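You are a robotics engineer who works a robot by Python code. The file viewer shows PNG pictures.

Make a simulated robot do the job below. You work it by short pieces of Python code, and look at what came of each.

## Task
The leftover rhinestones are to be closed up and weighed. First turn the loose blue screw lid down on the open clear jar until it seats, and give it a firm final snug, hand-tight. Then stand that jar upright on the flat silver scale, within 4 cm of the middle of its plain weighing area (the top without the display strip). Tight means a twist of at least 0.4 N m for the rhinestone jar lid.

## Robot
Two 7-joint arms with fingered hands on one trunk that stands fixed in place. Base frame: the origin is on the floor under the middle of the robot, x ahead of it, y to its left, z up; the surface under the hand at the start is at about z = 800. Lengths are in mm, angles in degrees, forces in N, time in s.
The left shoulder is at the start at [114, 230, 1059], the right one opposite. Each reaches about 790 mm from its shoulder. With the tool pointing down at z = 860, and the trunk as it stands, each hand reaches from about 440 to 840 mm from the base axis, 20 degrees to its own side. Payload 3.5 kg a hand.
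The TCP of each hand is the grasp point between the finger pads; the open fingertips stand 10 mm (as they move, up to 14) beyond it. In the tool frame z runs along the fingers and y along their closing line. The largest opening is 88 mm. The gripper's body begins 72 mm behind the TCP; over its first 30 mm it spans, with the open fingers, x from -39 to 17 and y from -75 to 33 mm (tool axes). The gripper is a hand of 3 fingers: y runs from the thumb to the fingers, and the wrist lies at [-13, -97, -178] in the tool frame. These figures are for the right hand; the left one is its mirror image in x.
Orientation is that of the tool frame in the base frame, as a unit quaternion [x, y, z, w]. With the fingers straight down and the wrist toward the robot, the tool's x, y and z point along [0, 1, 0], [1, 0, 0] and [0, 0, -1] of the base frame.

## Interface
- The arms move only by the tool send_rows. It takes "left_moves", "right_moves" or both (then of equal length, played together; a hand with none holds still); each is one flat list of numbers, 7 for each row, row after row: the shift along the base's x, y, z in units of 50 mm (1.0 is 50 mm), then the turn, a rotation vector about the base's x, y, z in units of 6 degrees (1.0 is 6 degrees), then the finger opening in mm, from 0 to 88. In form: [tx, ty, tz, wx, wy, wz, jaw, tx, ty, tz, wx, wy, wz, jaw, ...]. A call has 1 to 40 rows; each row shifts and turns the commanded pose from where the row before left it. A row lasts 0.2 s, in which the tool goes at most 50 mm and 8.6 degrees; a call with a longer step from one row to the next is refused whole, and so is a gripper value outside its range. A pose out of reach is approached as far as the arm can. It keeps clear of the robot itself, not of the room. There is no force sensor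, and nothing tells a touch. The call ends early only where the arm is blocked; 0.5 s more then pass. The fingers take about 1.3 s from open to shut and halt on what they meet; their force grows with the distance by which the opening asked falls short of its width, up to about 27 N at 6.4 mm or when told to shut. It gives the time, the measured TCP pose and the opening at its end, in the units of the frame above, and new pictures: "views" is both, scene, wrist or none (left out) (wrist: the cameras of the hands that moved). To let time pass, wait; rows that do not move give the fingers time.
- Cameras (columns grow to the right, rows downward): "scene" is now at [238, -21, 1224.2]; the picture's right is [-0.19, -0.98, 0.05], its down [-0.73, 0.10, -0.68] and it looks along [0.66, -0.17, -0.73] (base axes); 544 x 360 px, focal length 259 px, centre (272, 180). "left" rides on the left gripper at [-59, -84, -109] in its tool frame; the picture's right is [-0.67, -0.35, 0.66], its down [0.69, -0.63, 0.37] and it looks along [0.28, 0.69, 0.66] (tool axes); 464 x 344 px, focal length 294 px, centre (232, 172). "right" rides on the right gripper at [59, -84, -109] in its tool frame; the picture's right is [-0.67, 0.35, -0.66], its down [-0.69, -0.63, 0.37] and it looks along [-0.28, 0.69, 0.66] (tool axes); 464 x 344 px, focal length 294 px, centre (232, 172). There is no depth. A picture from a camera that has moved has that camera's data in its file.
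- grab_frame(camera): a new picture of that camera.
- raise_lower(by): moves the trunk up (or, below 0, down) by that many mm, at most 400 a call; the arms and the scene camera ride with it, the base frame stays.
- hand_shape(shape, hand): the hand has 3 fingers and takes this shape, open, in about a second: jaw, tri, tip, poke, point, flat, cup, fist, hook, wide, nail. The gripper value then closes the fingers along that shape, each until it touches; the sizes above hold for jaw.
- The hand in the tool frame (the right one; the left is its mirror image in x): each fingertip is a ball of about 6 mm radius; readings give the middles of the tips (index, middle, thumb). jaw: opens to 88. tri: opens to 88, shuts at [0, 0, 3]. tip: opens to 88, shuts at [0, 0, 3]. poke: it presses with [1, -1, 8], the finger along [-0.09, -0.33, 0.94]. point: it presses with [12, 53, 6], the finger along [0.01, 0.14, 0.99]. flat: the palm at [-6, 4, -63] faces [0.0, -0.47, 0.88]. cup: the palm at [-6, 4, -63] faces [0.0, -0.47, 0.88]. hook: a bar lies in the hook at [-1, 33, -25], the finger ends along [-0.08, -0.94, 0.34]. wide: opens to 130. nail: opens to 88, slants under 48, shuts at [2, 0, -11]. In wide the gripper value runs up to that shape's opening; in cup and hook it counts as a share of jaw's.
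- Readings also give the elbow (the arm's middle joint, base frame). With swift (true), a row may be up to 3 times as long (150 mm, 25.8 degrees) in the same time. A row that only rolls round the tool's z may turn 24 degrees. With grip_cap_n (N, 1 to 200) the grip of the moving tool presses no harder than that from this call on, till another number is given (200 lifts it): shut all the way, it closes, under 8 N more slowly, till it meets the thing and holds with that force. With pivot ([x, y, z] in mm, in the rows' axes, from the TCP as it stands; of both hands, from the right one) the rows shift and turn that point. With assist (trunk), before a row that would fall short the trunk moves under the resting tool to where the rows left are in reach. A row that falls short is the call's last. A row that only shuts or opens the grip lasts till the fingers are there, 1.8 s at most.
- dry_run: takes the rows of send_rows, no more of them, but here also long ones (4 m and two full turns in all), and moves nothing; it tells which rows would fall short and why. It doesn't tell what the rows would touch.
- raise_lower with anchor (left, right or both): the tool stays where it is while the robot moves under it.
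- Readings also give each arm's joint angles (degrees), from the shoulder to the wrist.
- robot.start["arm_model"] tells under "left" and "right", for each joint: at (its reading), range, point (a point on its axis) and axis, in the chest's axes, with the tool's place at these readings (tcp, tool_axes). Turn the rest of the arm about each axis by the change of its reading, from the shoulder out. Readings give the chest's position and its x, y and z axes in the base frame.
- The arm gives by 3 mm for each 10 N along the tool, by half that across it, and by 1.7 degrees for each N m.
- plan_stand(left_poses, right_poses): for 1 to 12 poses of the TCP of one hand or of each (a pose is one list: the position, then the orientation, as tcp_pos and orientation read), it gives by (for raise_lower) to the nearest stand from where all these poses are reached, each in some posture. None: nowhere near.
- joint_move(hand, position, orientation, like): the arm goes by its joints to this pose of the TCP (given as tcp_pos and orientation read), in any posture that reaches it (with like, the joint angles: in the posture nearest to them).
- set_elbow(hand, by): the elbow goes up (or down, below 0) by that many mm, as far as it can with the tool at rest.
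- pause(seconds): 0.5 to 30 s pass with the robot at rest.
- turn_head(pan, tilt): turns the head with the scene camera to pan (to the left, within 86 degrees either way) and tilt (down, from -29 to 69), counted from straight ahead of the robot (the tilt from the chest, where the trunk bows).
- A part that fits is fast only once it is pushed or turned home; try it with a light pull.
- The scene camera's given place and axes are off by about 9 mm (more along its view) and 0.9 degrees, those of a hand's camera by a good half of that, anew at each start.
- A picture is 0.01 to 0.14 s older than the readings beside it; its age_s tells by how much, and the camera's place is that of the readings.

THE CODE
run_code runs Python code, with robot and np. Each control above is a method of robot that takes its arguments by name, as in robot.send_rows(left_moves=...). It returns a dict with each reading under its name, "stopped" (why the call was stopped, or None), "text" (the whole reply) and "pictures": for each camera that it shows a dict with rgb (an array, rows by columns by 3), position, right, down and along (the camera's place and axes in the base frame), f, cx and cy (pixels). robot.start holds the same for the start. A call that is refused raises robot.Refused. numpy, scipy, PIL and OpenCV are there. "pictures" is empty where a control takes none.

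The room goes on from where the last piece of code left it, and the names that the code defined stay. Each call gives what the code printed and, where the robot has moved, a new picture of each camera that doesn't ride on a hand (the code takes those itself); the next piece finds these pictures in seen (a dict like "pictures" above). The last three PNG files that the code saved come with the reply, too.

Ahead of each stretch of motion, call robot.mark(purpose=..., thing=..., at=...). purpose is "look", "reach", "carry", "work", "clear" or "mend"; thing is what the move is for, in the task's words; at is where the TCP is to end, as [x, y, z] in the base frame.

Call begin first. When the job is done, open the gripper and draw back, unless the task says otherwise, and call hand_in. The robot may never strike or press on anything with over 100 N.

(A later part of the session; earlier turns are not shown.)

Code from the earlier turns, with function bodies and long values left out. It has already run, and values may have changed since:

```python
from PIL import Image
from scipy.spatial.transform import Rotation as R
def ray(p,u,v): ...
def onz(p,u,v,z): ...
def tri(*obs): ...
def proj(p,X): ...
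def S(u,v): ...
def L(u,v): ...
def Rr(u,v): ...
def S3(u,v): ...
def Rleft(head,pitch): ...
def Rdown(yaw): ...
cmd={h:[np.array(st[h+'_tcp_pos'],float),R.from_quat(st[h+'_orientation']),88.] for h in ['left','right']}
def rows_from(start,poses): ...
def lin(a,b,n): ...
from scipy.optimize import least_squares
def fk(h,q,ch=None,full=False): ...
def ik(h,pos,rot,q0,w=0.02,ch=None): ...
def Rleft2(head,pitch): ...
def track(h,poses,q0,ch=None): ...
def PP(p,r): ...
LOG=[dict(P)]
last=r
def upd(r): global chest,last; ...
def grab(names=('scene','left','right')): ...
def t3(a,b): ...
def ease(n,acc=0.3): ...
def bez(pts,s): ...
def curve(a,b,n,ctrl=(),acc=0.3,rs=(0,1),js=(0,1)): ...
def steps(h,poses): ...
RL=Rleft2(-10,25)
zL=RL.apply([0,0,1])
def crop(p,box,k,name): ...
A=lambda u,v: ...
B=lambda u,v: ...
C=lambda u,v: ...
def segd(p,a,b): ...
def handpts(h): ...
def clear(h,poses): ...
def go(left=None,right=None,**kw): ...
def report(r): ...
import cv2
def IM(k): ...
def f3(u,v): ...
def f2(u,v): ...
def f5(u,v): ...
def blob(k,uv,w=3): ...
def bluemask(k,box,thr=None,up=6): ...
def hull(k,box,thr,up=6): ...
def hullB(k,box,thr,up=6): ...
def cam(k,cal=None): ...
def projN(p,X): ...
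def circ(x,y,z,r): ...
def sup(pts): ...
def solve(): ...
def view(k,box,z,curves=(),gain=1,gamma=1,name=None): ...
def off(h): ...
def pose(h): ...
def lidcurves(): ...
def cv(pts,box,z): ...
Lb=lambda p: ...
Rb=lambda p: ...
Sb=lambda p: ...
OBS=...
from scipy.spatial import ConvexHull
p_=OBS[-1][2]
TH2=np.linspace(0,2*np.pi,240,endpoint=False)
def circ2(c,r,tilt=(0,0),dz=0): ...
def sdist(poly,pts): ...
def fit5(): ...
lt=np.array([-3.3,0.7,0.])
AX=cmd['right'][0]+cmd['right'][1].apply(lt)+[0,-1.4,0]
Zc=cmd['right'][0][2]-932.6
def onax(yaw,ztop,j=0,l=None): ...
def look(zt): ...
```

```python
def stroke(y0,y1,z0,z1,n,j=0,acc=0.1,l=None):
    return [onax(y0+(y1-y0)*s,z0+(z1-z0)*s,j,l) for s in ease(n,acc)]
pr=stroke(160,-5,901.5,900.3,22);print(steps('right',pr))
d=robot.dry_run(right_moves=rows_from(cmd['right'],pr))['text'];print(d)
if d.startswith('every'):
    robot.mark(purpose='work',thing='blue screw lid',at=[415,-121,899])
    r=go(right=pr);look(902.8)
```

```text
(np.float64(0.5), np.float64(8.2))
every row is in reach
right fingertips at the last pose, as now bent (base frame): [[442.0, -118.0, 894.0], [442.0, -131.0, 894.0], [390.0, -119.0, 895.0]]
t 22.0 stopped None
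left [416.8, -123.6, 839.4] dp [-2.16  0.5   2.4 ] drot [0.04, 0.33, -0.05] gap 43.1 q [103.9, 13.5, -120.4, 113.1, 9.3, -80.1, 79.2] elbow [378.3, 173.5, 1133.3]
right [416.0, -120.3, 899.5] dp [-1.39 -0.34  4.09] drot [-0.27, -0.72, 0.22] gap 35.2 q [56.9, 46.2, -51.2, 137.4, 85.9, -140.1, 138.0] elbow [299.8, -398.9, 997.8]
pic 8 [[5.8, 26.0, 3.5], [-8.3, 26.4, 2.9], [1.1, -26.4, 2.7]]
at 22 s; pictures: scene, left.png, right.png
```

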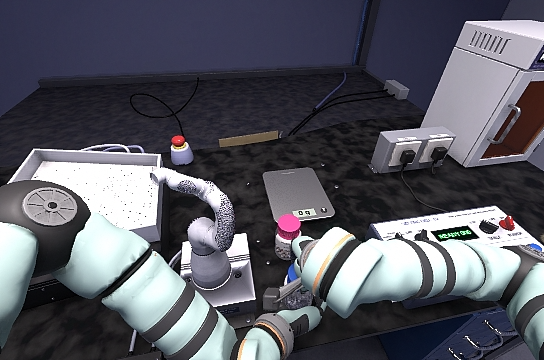

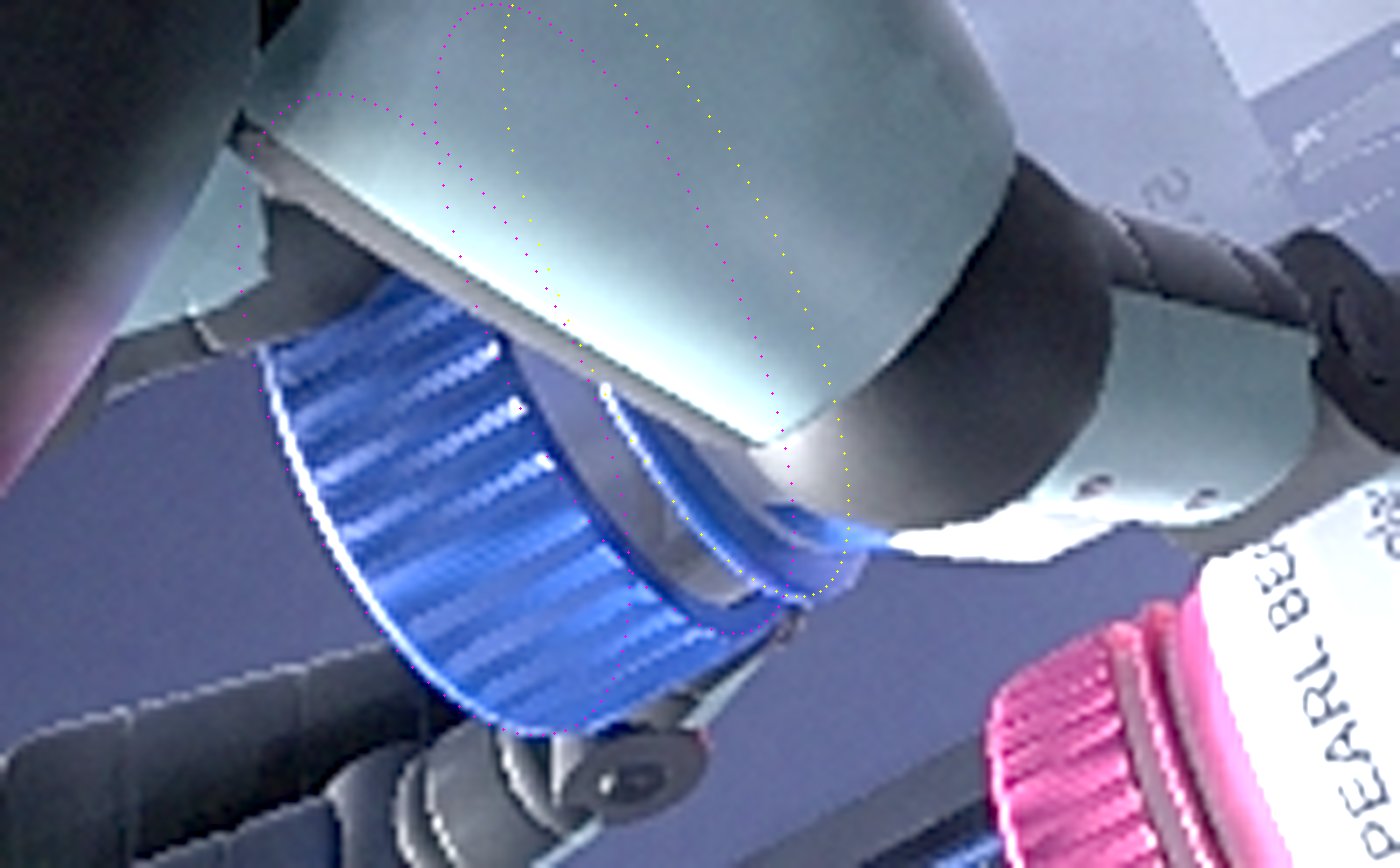

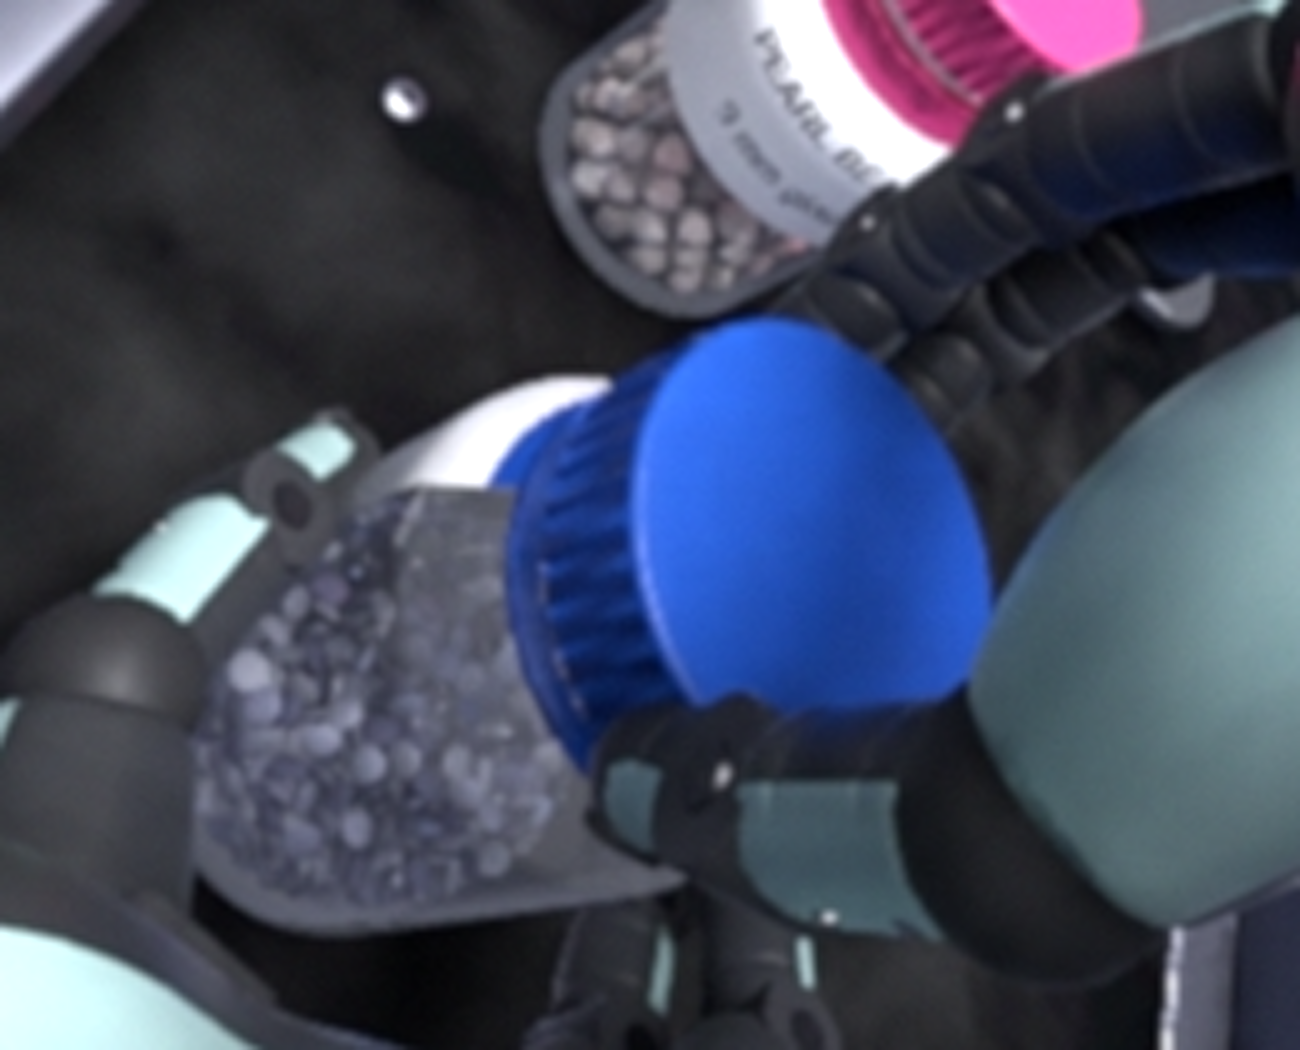

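```python
def regrip(y0,y1,z,j=62):
    n=int(np.ceil(abs(y1-y0)/7.6))
    return [(cmd['right'][0],cmd['right'][1],j)]+[onax(y0+(y1-y0)*s,cmd['right'][0][2]-Zc+(z-cmd['right'][0][2]+Zc)*min(1,s*4),j) for s in ease(n,0.1)]+[onax(y1,z,0)]
pr=regrip(-5,160,902.0);print(steps('right',pr))
d=robot.dry_run(right_moves=rows_from(cmd['right'],pr))['text'];print(d)
if d.startswith('every'):
    robot.mark(purpose='work',thing='blue screw lid',at=[415,-127,899])
    r=go(right=pr);look(902.4)
```

```text
(np.float64(0.6), np.float64(8.2))
every row is in reach
right fingertips at the last pose, as now bent (base frame): [[390.0, -122.0, 896.0], [393.0, -109.0, 896.0], [440.0, -136.0, 896.0]]
t 29.4 stopped None
left [417.0, -123.7, 839.3] dp [-1.96  0.4   2.3 ] drot [0.2, 0.31, -0.09] gap 43.1 q [104.0, 13.6, -120.2, 113.3, 9.5, -80.4, 79.2] elbow [378.3, 173.5, 1133.3]
right [415.1, -127.5, 900.2] dp [-2.23 -0.85  3.09] drot [0.06, 0.32, 0.21] gap 36.8 q [68.0, 43.5, -49.4, 94.8, 159.3, -134.3, -43.4] elbow [333.7, -369.5, 1037.0]
pic 9 [[5.6, 25.5, 3.1], [-9.8, 27.3, 3.0], [0.1, -28.1, 1.9]]
at 29 s; pictures: scene, left.png, right.png
```

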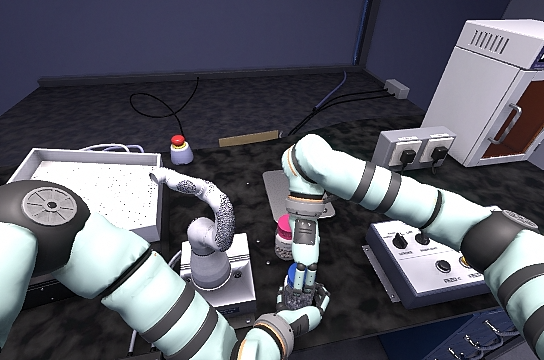

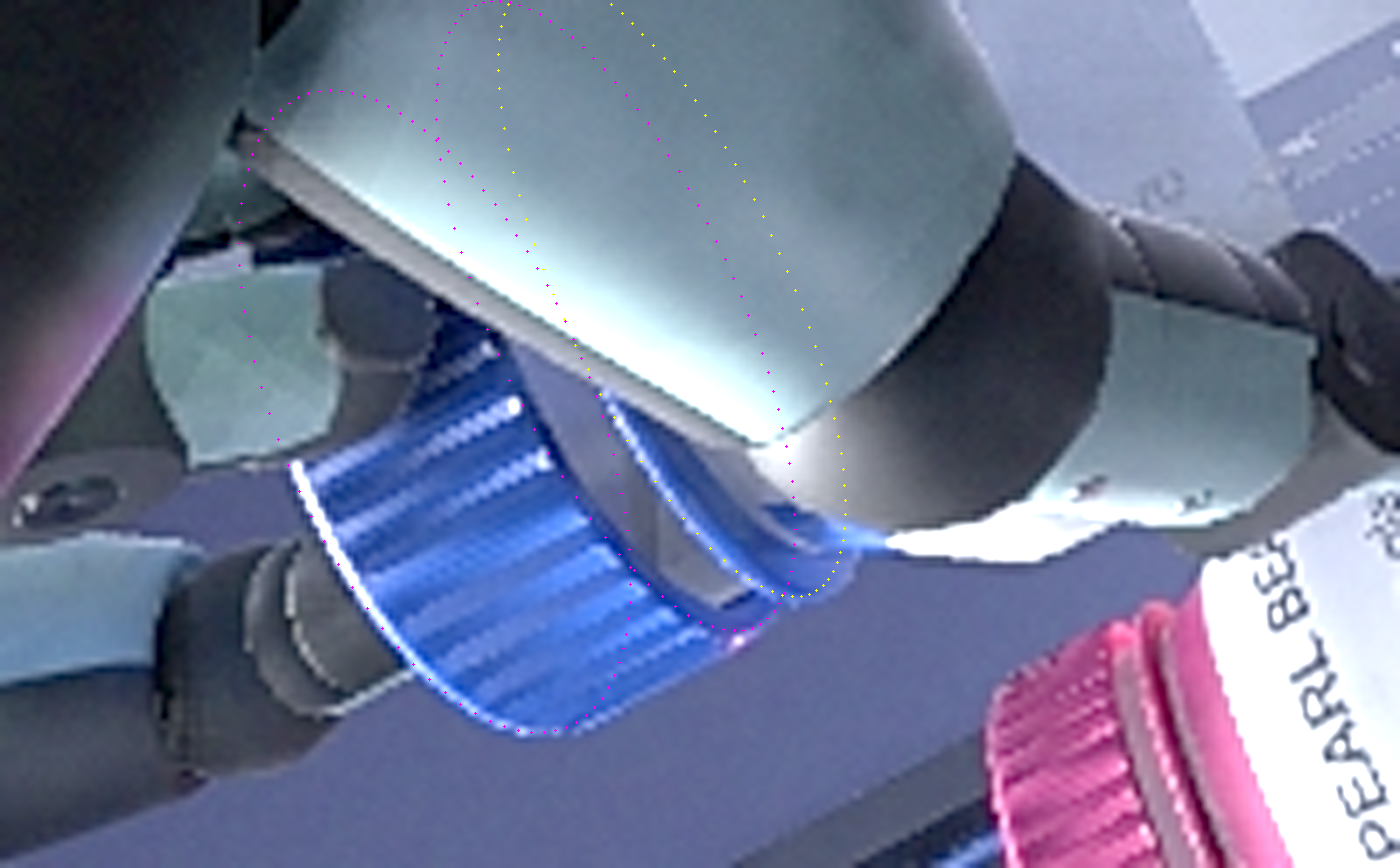

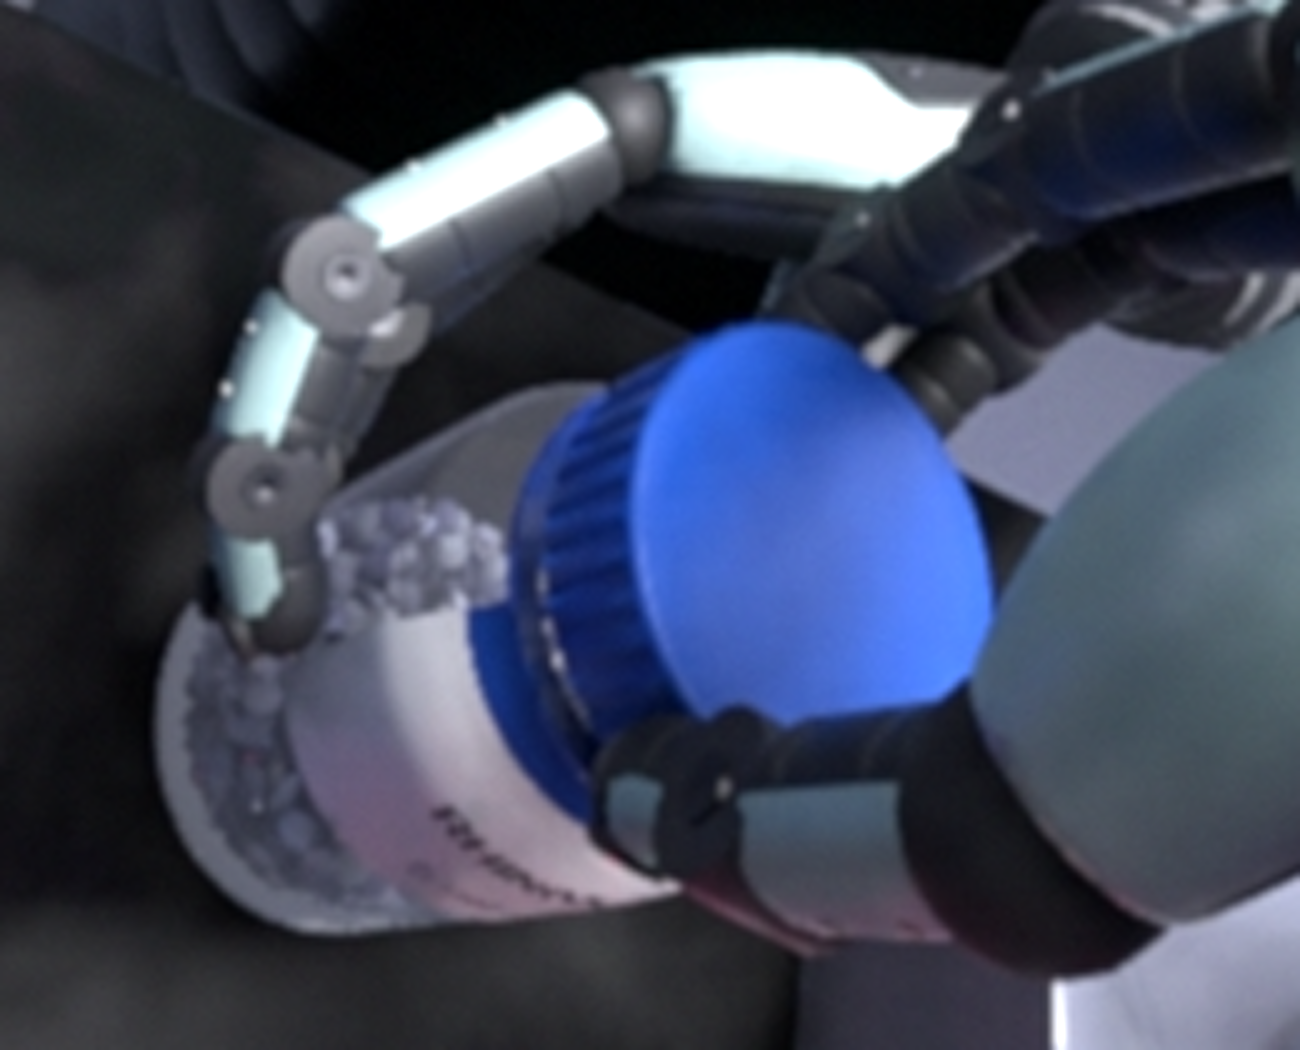

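```python
def lrot(k,ref='l9'):
    a=cv2.cvtColor(IM(ref)['rgb'],cv2.COLOR_RGB2GRAY);b=cv2.cvtColor(IM(k)['rgb'],cv2.COLOR_RGB2GRAY)
    out=[]
    for box in [(68,48,130,78),(125,5,200,80),(195,300,240,344),(285,275,350,340),(430,300,464,344)]:
        m=np.zeros_like(a);m[box[1]:box[3],box[0]:box[2]]=255
        p=cv2.goodFeaturesToTrack(a,15,0.05,4,mask=m);q,stt,_=cv2.calcOpticalFlowPyrLK(a,b,p,None,winSize=(15,15),maxLevel=2)
        out.append((np.median(p[:,0],0),np.median((q-p)[:,0],0)))
    c=cam(ref);o=[]
    for p,dp in out[:2]:
        d0=ray(c,*p)[1];d1=ray(c,*(p+dp))[1]
        o.append(round(float(np.degrees(np.arctan2(d0[1],d0[0])-np.arctan2(d1[1],d1[0]))),2))
    print('left hand yaw from far background',o,'flows',[dp.round(1).tolist() for p,dp in out])
def look2(zt):
    k=look(zt);lrot('l'+k)
    a=view('l9',(160,120,350,330),4,gain=1.6,gamma=.8);b=view('l'+k,(160,120,350,330),4,gain=1.6,gamma=.8);Image.fromarray(np.hstack([a,b])).save('a.png')
robot.mark(purpose='work',thing='blue screw lid',at=[418,-124,897])
pr=stroke(160,50,902,900.2,15);print(steps('right',pr))
r=go(right=pr);look2(901)
```

```text
(np.float64(0.5), np.float64(7.9))
t 32.8 stopped None
left [417.0, -124.2, 839.3] dp [-1.96 -0.1   2.3 ] drot [0.12, 0.26, -0.82] gap 42.6 q [104.0, 13.6, -120.7, 112.9, 8.2, -79.3, 79.5] elbow [374.8, 176.0, 1137.3]
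right [411.5, -120.0, 898.3] dp [-3.32  1.73  2.99] drot [0.39, -0.26, 0.99] gap 34.2 q [43.2, 54.7, -33.1, 132.5, 84.8, -88.9, 45.3] elbow [242.5, -449.2, 987.9]
pic 10 [[6.9, 24.2, 3.8], [-8.9, 28.0, 2.7], [-6.0, -26.3, 2.0]]
left hand yaw from far background [-0.55, -0.49] flows [[2.4000000953674316, 2.799999952316284], [1.899999976158142, 2.5], [0.4000000059604645, -0.30000001192092896], [1.2000000476837158, 2.200000047683716], [0.4000000059604645, -1.399999976158142]]
at 33 s; pictures: scene, left.png, right.png, a.png
```

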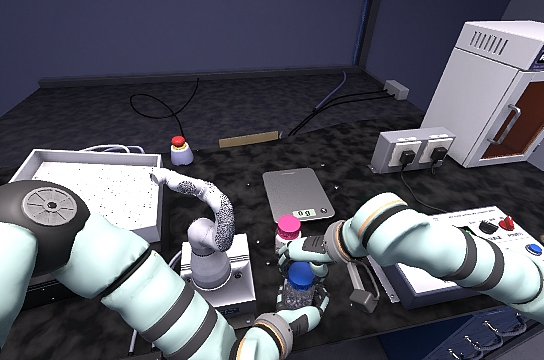

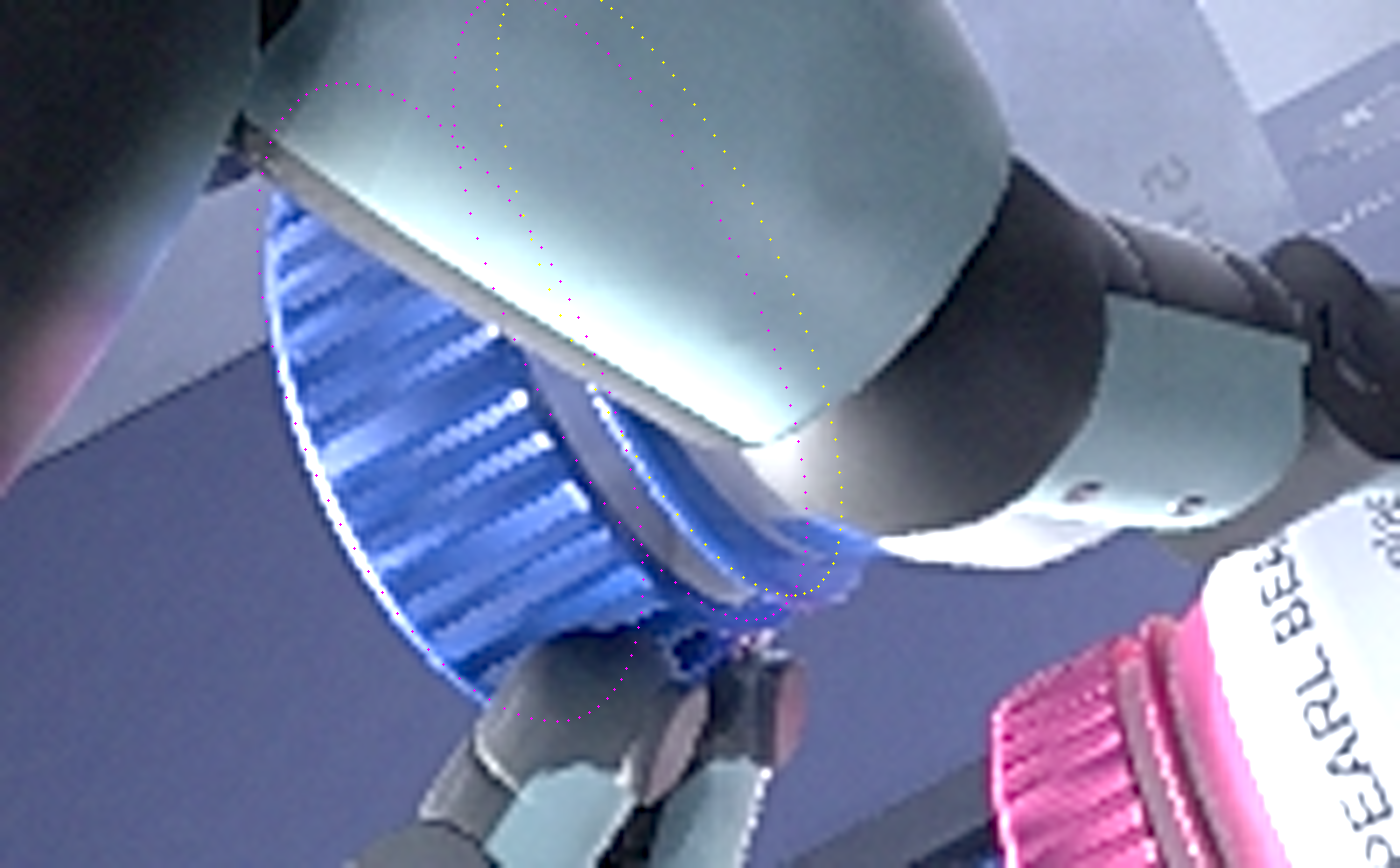

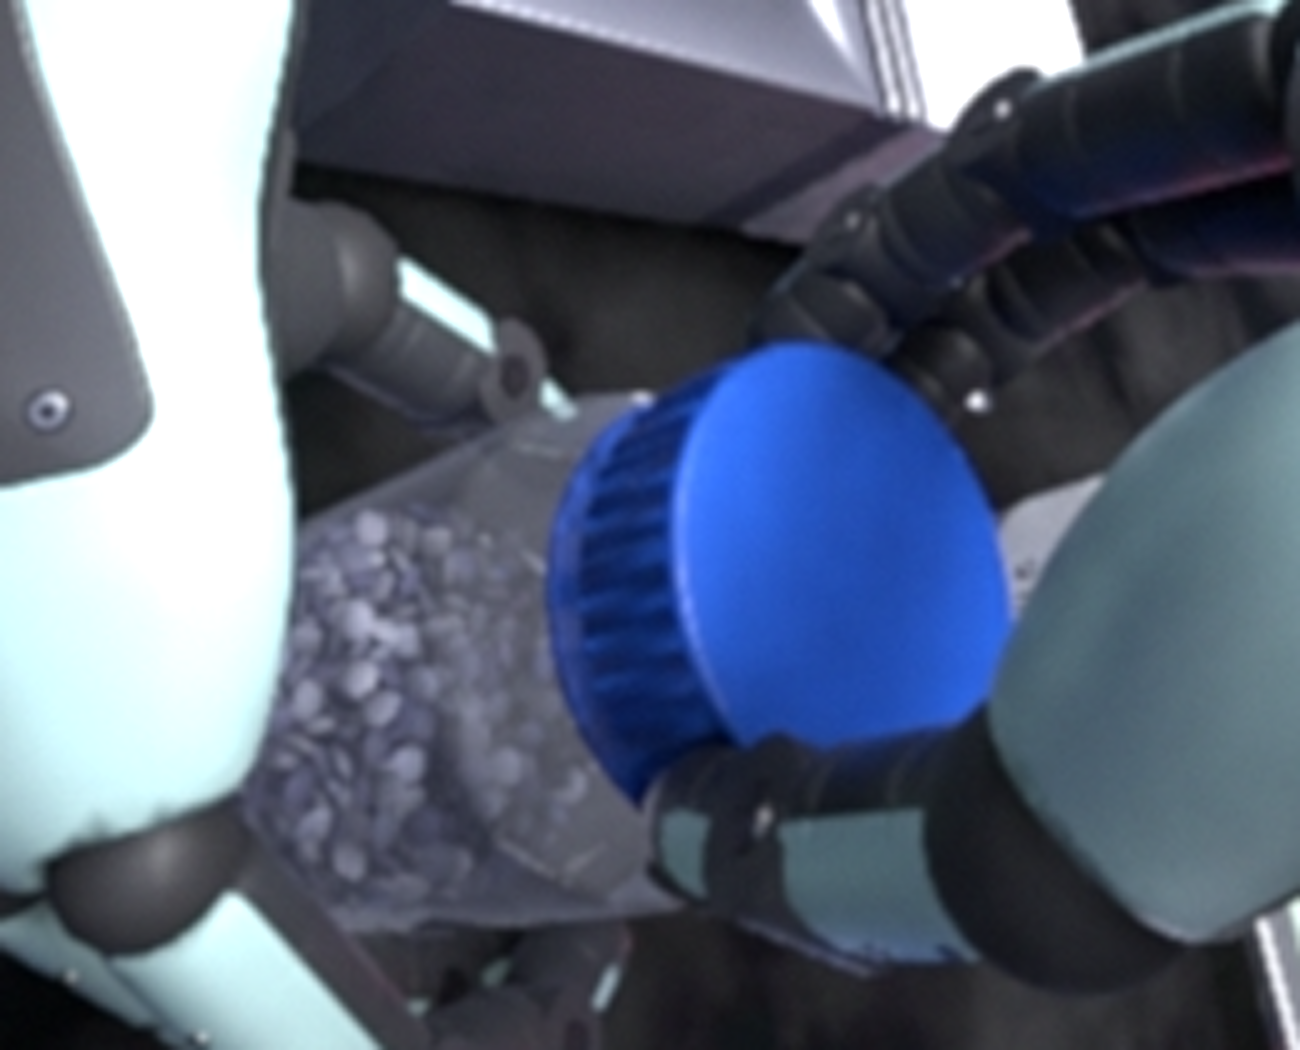

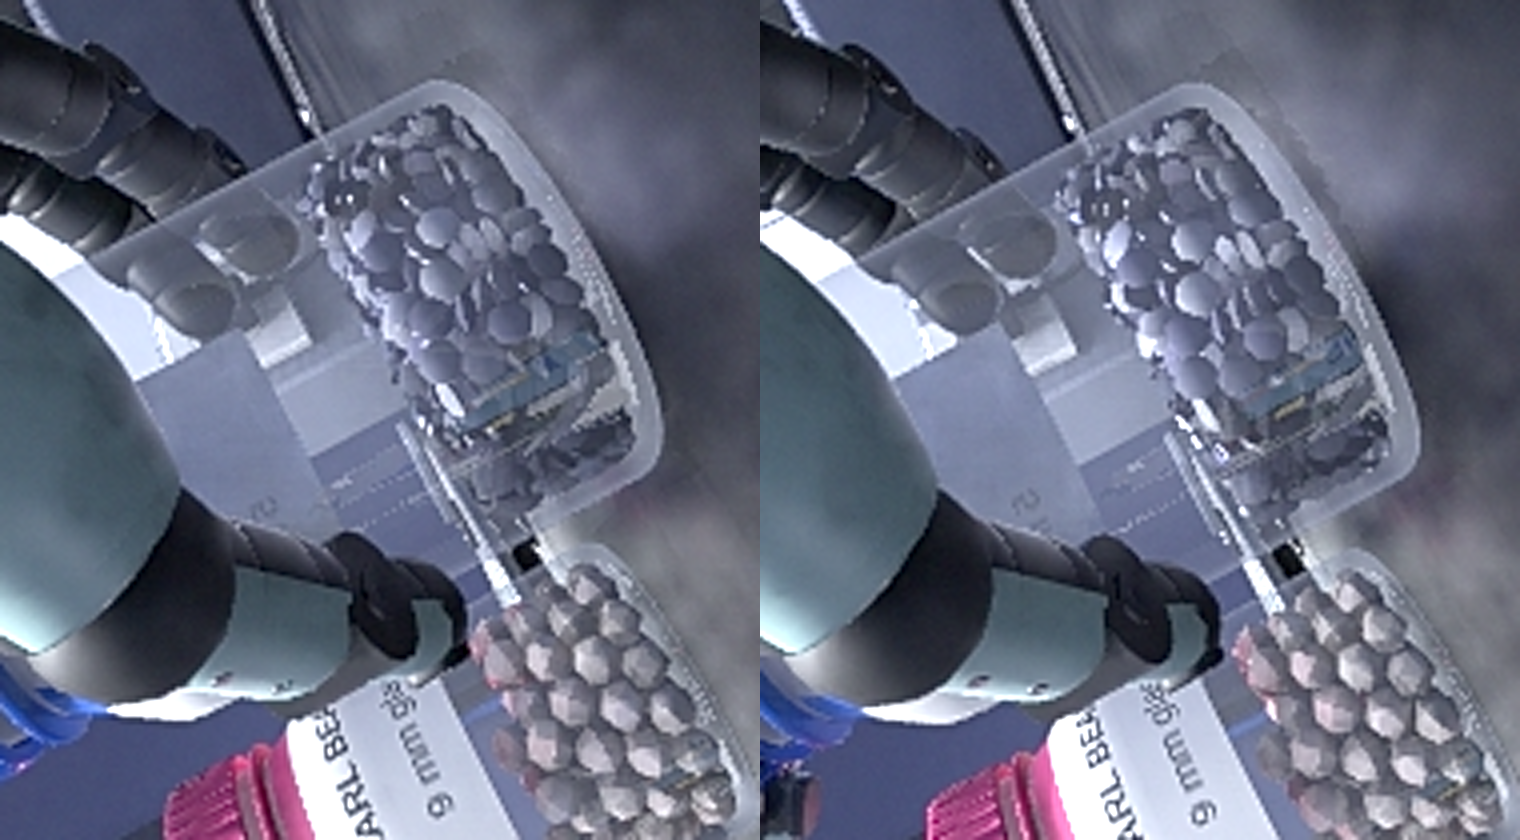

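```python
robot.mark(purpose='work',thing='blue screw lid',at=[412,-120,898])
pr=stroke(50,36,900.2,900.2,4,acc=0.3)
r=go(right=pr);look2(900.8)
```

```text
t 34.1 stopped None
left [417.9, -123.8, 839.3] dp [-1.06  0.3   2.3 ] drot [0.05, 0.36, -1.15] gap 41.4 q [104.3, 13.7, -120.8, 113.2, 7.9, -78.9, 79.4] elbow [377.8, 171.6, 1134.1]
right [411.9, -119.8, 898.3] dp [-3.39  1.25  2.99] drot [0.2, -0.36, 1.28] gap 34.2 q [44.2, 53.3, -35.5, 136.2, 77.7, -97.1, 65.7] elbow [246.4, -441.4, 982.4]
pic 11 [[6.8, 24.4, 2.5], [-7.4, 28.2, 3.1], [-1.6, -26.2, 2.1]]
left hand yaw from far background [-0.97, -0.83] flows [[3.799999952316284, 5.300000190734863], [2.799999952316284, 4.5], [0.699999988079071, -0.30000001192092896], [2.4000000953674316, 4.199999809265137], [1.5, -2.299999952316284]]
at 34 s; pictures: scene, left.png, right.png, a.png
```

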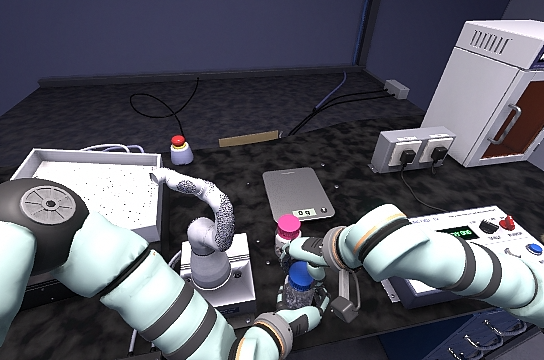

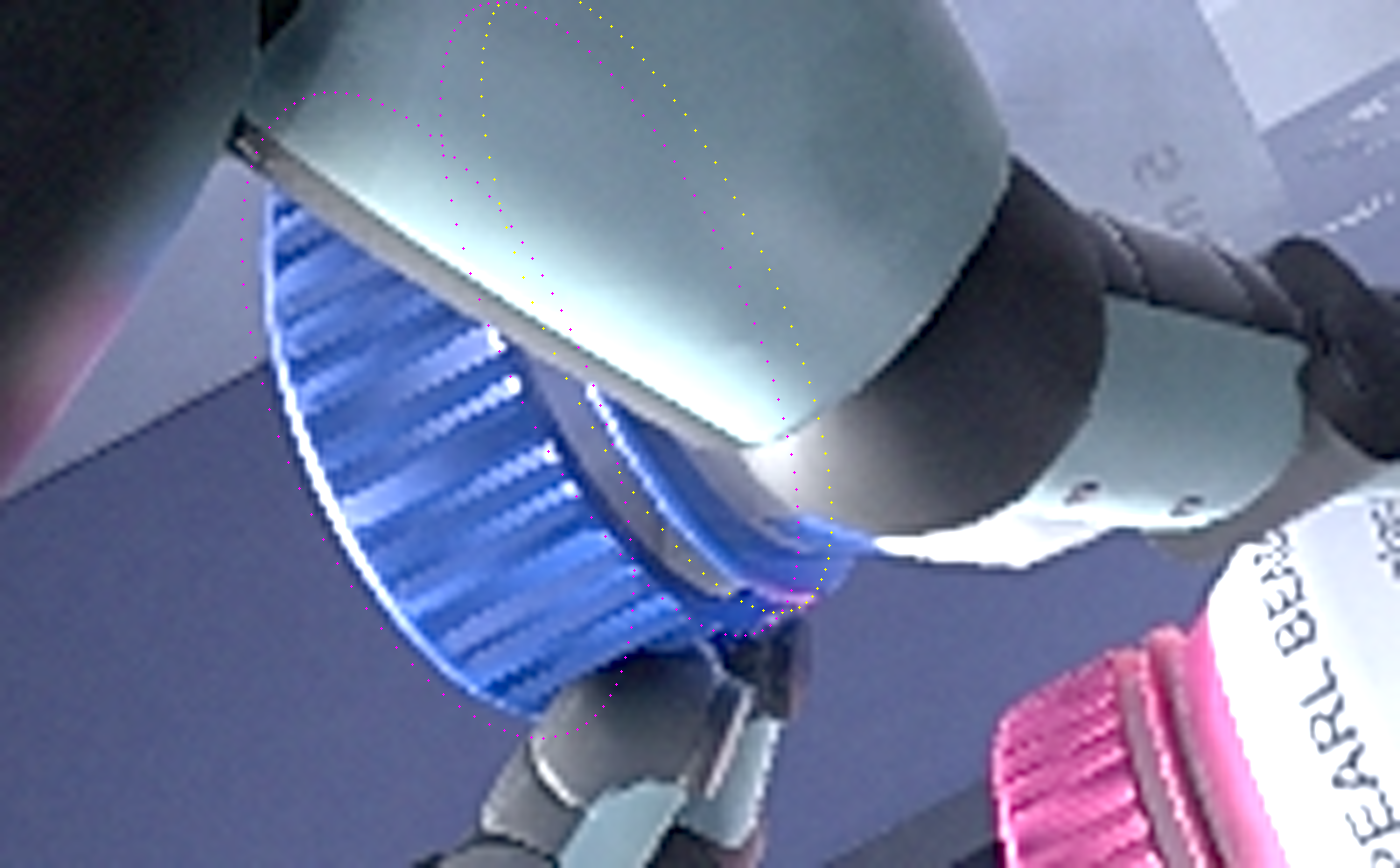

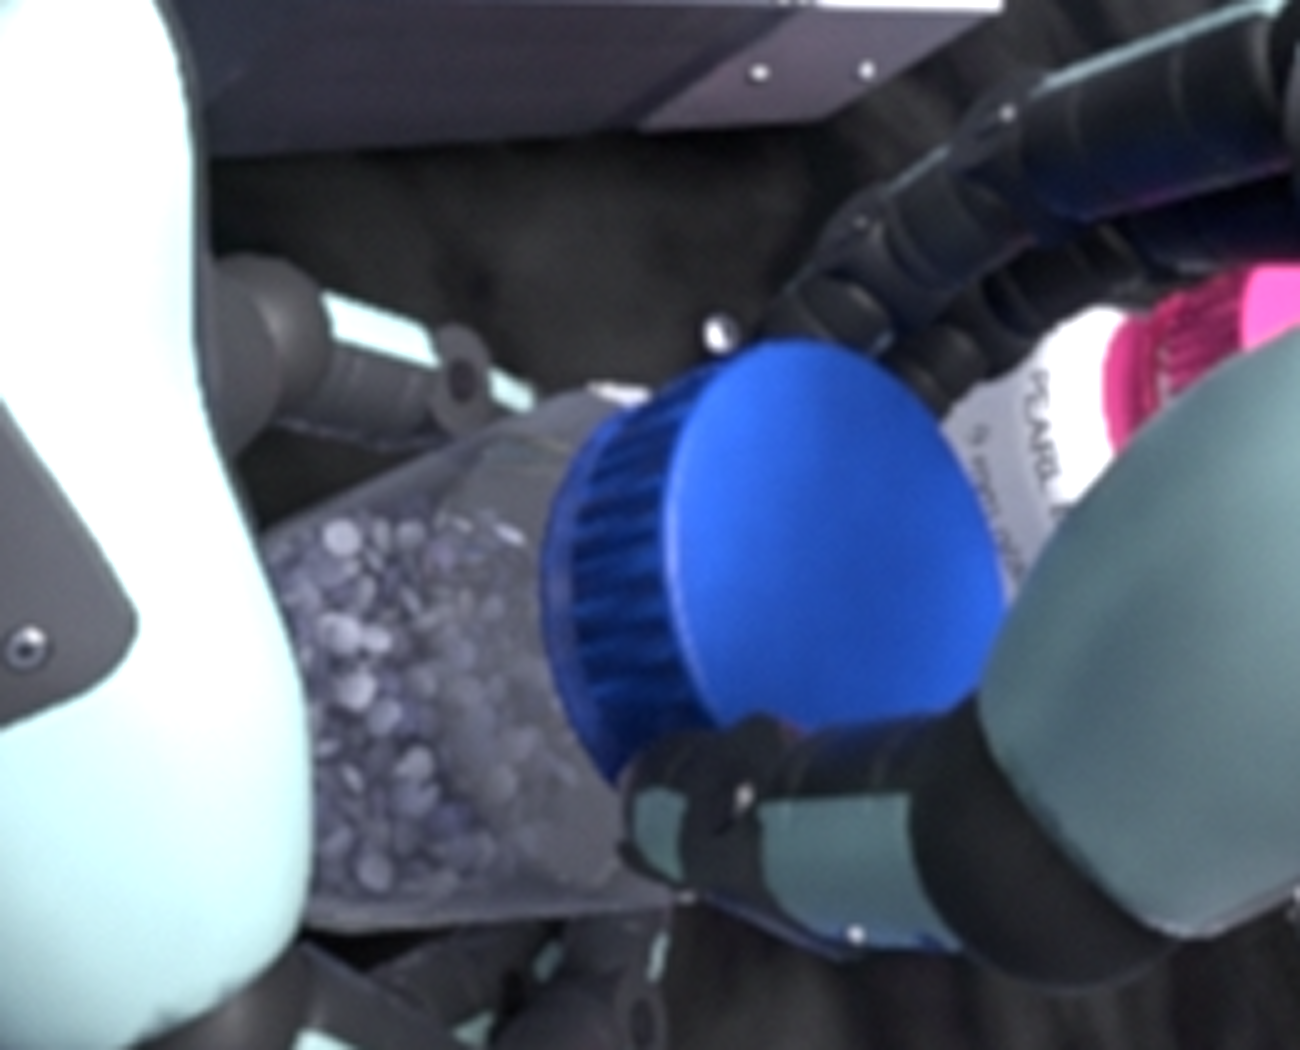

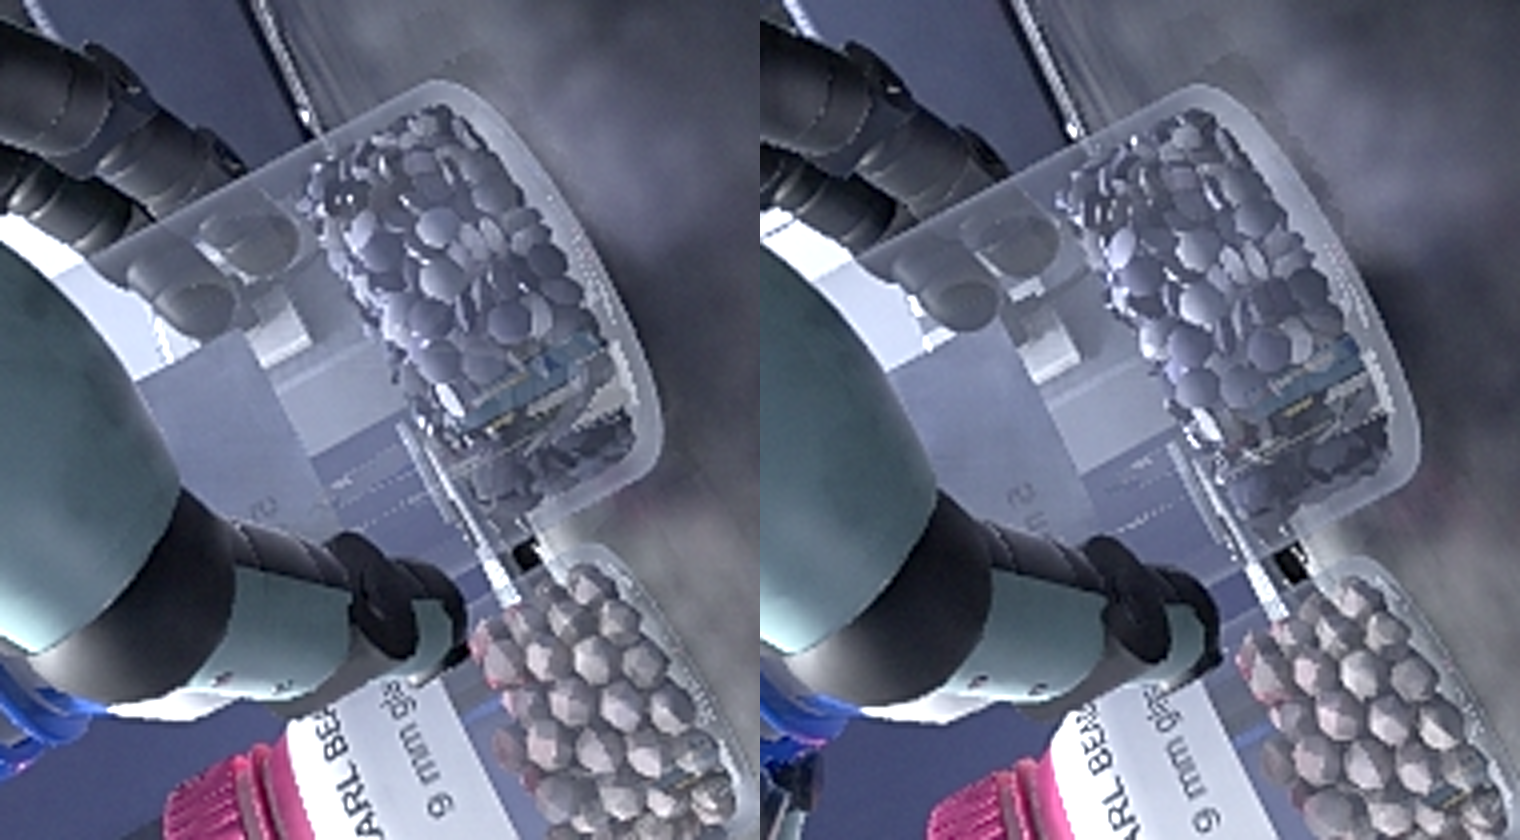

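```python
def topdown(k,z,x0,x1,y0,y1,s=3):
    xs=np.arange(x1,x0,-1/s);ys=np.arange(y1,y0,-1/s);X,Y=np.meshgrid(xs,ys,indexing='ij')
    uv=projN(cam(k),np.c_[X.ravel(),Y.ravel(),np.full(X.size,z)]).astype(np.float32)
    a=cv2.remap(IM(k)['rgb'],uv[:,0].reshape(X.shape),uv[:,1].reshape(X.shape),cv2.INTER_CUBIC).copy()
    for x in range(int(np.ceil(x0/50)*50),x1,50): cv2.putText(a,str(x),(0,int((x1-x)*s)),0,.5,(255,255,0));cv2.line(a,(0,int((x1-x)*s)),(a.shape[1],int((x1-x)*s)),(90,90,0))
    for y in range(int(np.ceil(y0/50)*50),y1,50): cv2.putText(a,str(y),(int((y1-y)*s),12),0,.5,(255,255,0));cv2.line(a,(int((y1-y)*s),0),(int((y1-y)*s),a.shape[0]),(90,90,0))
    return a
Image.fromarray(np.hstack([topdown('r0',818.3,580,850,-310,-90),topdown('s0',818.3,580,850,-310,-90)])).save('a.png')
pk=tri((cam('s0'),*f3(891,530)),(cam('s1'),*f3(867,667)));print('pink',pk,onz(cam('s0'),*f3(891,530),901))
```

```text
pink (array([ 539.45, -131.59,  898.52]), [0.1, 0.1]) [ 537.08 -130.76  901.  ]
at 34 s; pictures: a.png
```

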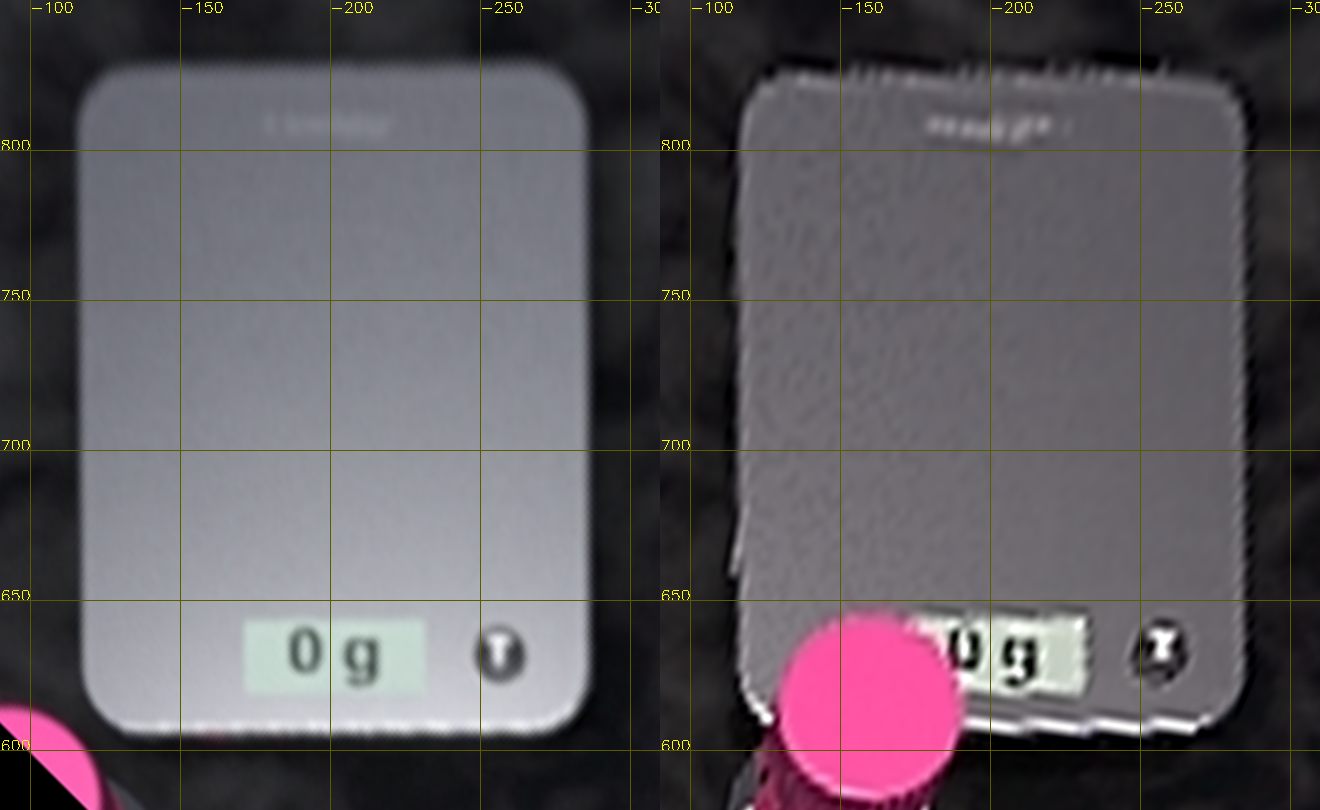

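```python
OFFR=np.array([-1.9,-0.3,2.4])
def carry(x,yaw,n=16,zup=22):
    Rs=Rdown(yaw);end=np.array([x,-201,917.3+zup])-Rs.apply([-4,0,0])-OFFR
    c=cmd['right'][0]
    return curve(cmd['right'],(end,Rs,0),n,ctrl=[c+[0,-5,75],(470,-270,965),(640,-205,965)],acc=0.3)
for x,yaw in [(740,20),(740,10),(740,0),(730,10),(720,10)]:
    pr=carry(x,yaw);pr2=pr+[(pr[-1][0]-[0,0,22],pr[-1][1],0)]
    print(x,yaw,steps('right',pr),robot.dry_run(right_moves=rows_from(cmd['right'],pr2))['text'].split('\n')[0])
    tr=track('right',pr2,last['right_joint angles']);print('   ',tr[-1])
for p,_,_ in carry(740,10): print(p,np.linalg.norm(p[:2]-[538,-131]).round())
```

```text
740 20 (np.float64(32.3), np.float64(1.3)) every row is in reach
    (array([ 79.21,  29.72, -31.74,  38.47,  75.4 , -72.53,  14.14]), np.float64(0.005840696190730839))
740 10 (np.float64(32.4), np.float64(2.1)) every row is in reach
    (array([ 78.48,  30.24, -34.65,  42.87,  69.18, -73.54,  30.19]), np.float64(0.004806609000468097))
740 0 (np.float64(32.4), np.float64(3.0)) every row is in reach
    (array([ 78.92,  29.95, -37.53,  44.62,  64.11, -75.96,  45.22]), np.float64(0.004552849958913939))
730 10 (np.float64(31.6), np.float64(2.1)) every row is in reach
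    (array([ 76.02,  32.12, -34.56,  49.18,  69.23, -76.03,  33.97]), np.float64(0.004084990130486764))
720 10 (np.float64(30.8), np.float64(2.1)) every row is in reach
    (array([ 73.9 ,  33.75, -34.45,  54.62,  69.38, -78.17,  37.2 ]), np.float64(0.0038260188382914714))
[ 415.46 -121.92  901.85] 123.0
[ 417.04 -126.22  914.34] 121.0
[ 422.85 -137.56  929.72] 115.0
[ 436.23 -156.09  943.56] 105.0
[ 458.69 -177.13  953.26] 92.0
[ 485.96 -193.69  958.27] 81.0
[ 516.17 -204.98  960.35] 77.0
[ 547.87 -211.38  960.52] 81.0
[ 580.11 -213.73  959.36] 93.0
[ 612.38 -213.    957.17] 111.0
[ 644.46 -210.04  954.06] 133.0
[ 676.27 -205.69  949.96] 157.0
[ 702.45 -201.68  945.65] 179.0
[ 721.95 -198.87  941.69] 196.0
[ 734.85 -197.35  938.6 ] 208.0
[ 741.21 -196.76  936.9 ] 214.0
at 34 s; pictures: scene
```

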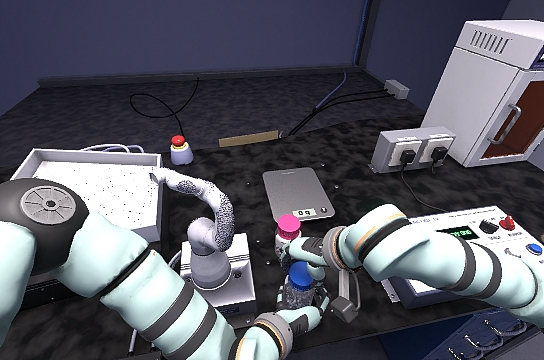

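```python
robot.mark(purpose='clear',thing='open clear jar, now closed (left hand)',at=[338,-110,876])
c=cmd['left'];back=(c[0]-zL*88,RL,88)
pl=[(c[0],c[1],88)]+curve((c[0],c[1],88),back,6,acc=0.4)
d=robot.dry_run(left_moves=rows_from(cmd['left'],pl))['text'];print(d)
if d.startswith('every'):
    r=go(left=pl);D=grab();k=str(len(LOG)-1);print(k,last['right_fingertips'])
    view('l'+k,(0,0,464,344),3,gain=1.5,gamma=.8,name='left.png');view('r'+k,(80,130,340,340),5,gain=1.2,name='right.png')
```

```text
every row is in reach
left fingertips at the last pose, as now bent (base frame): [[334.0, -140.0, 870.0], [339.0, -141.0, 882.0], [348.0, -79.0, 876.0]]
t 40.8 stopped None
left [338.8, -109.7, 875.7] dp [-1.62  0.55  1.51] drot [0.18, 0.06, -0.09] gap 81.9 q [101.5, 13.3, -113.7, 129.2, 22.0, -100.6, 76.9] elbow [379.9, 177.3, 1122.0]
right [414.0, -121.6, 896.9] dp [-1.29 -0.55  1.59] drot [0.05, -0.15, 0.15] gap 0.1 q [44.4, 53.1, -35.8, 136.0, 77.5, -97.9, 67.1] elbow [246.7, -442.1, 984.7]
12 [[3.6, -2.3, 0.0], [-8.1, -3.8, -1.9], [12.0, 11.5, -5.1]]
at 42 s; pictures: scene, left.png, right.png
```

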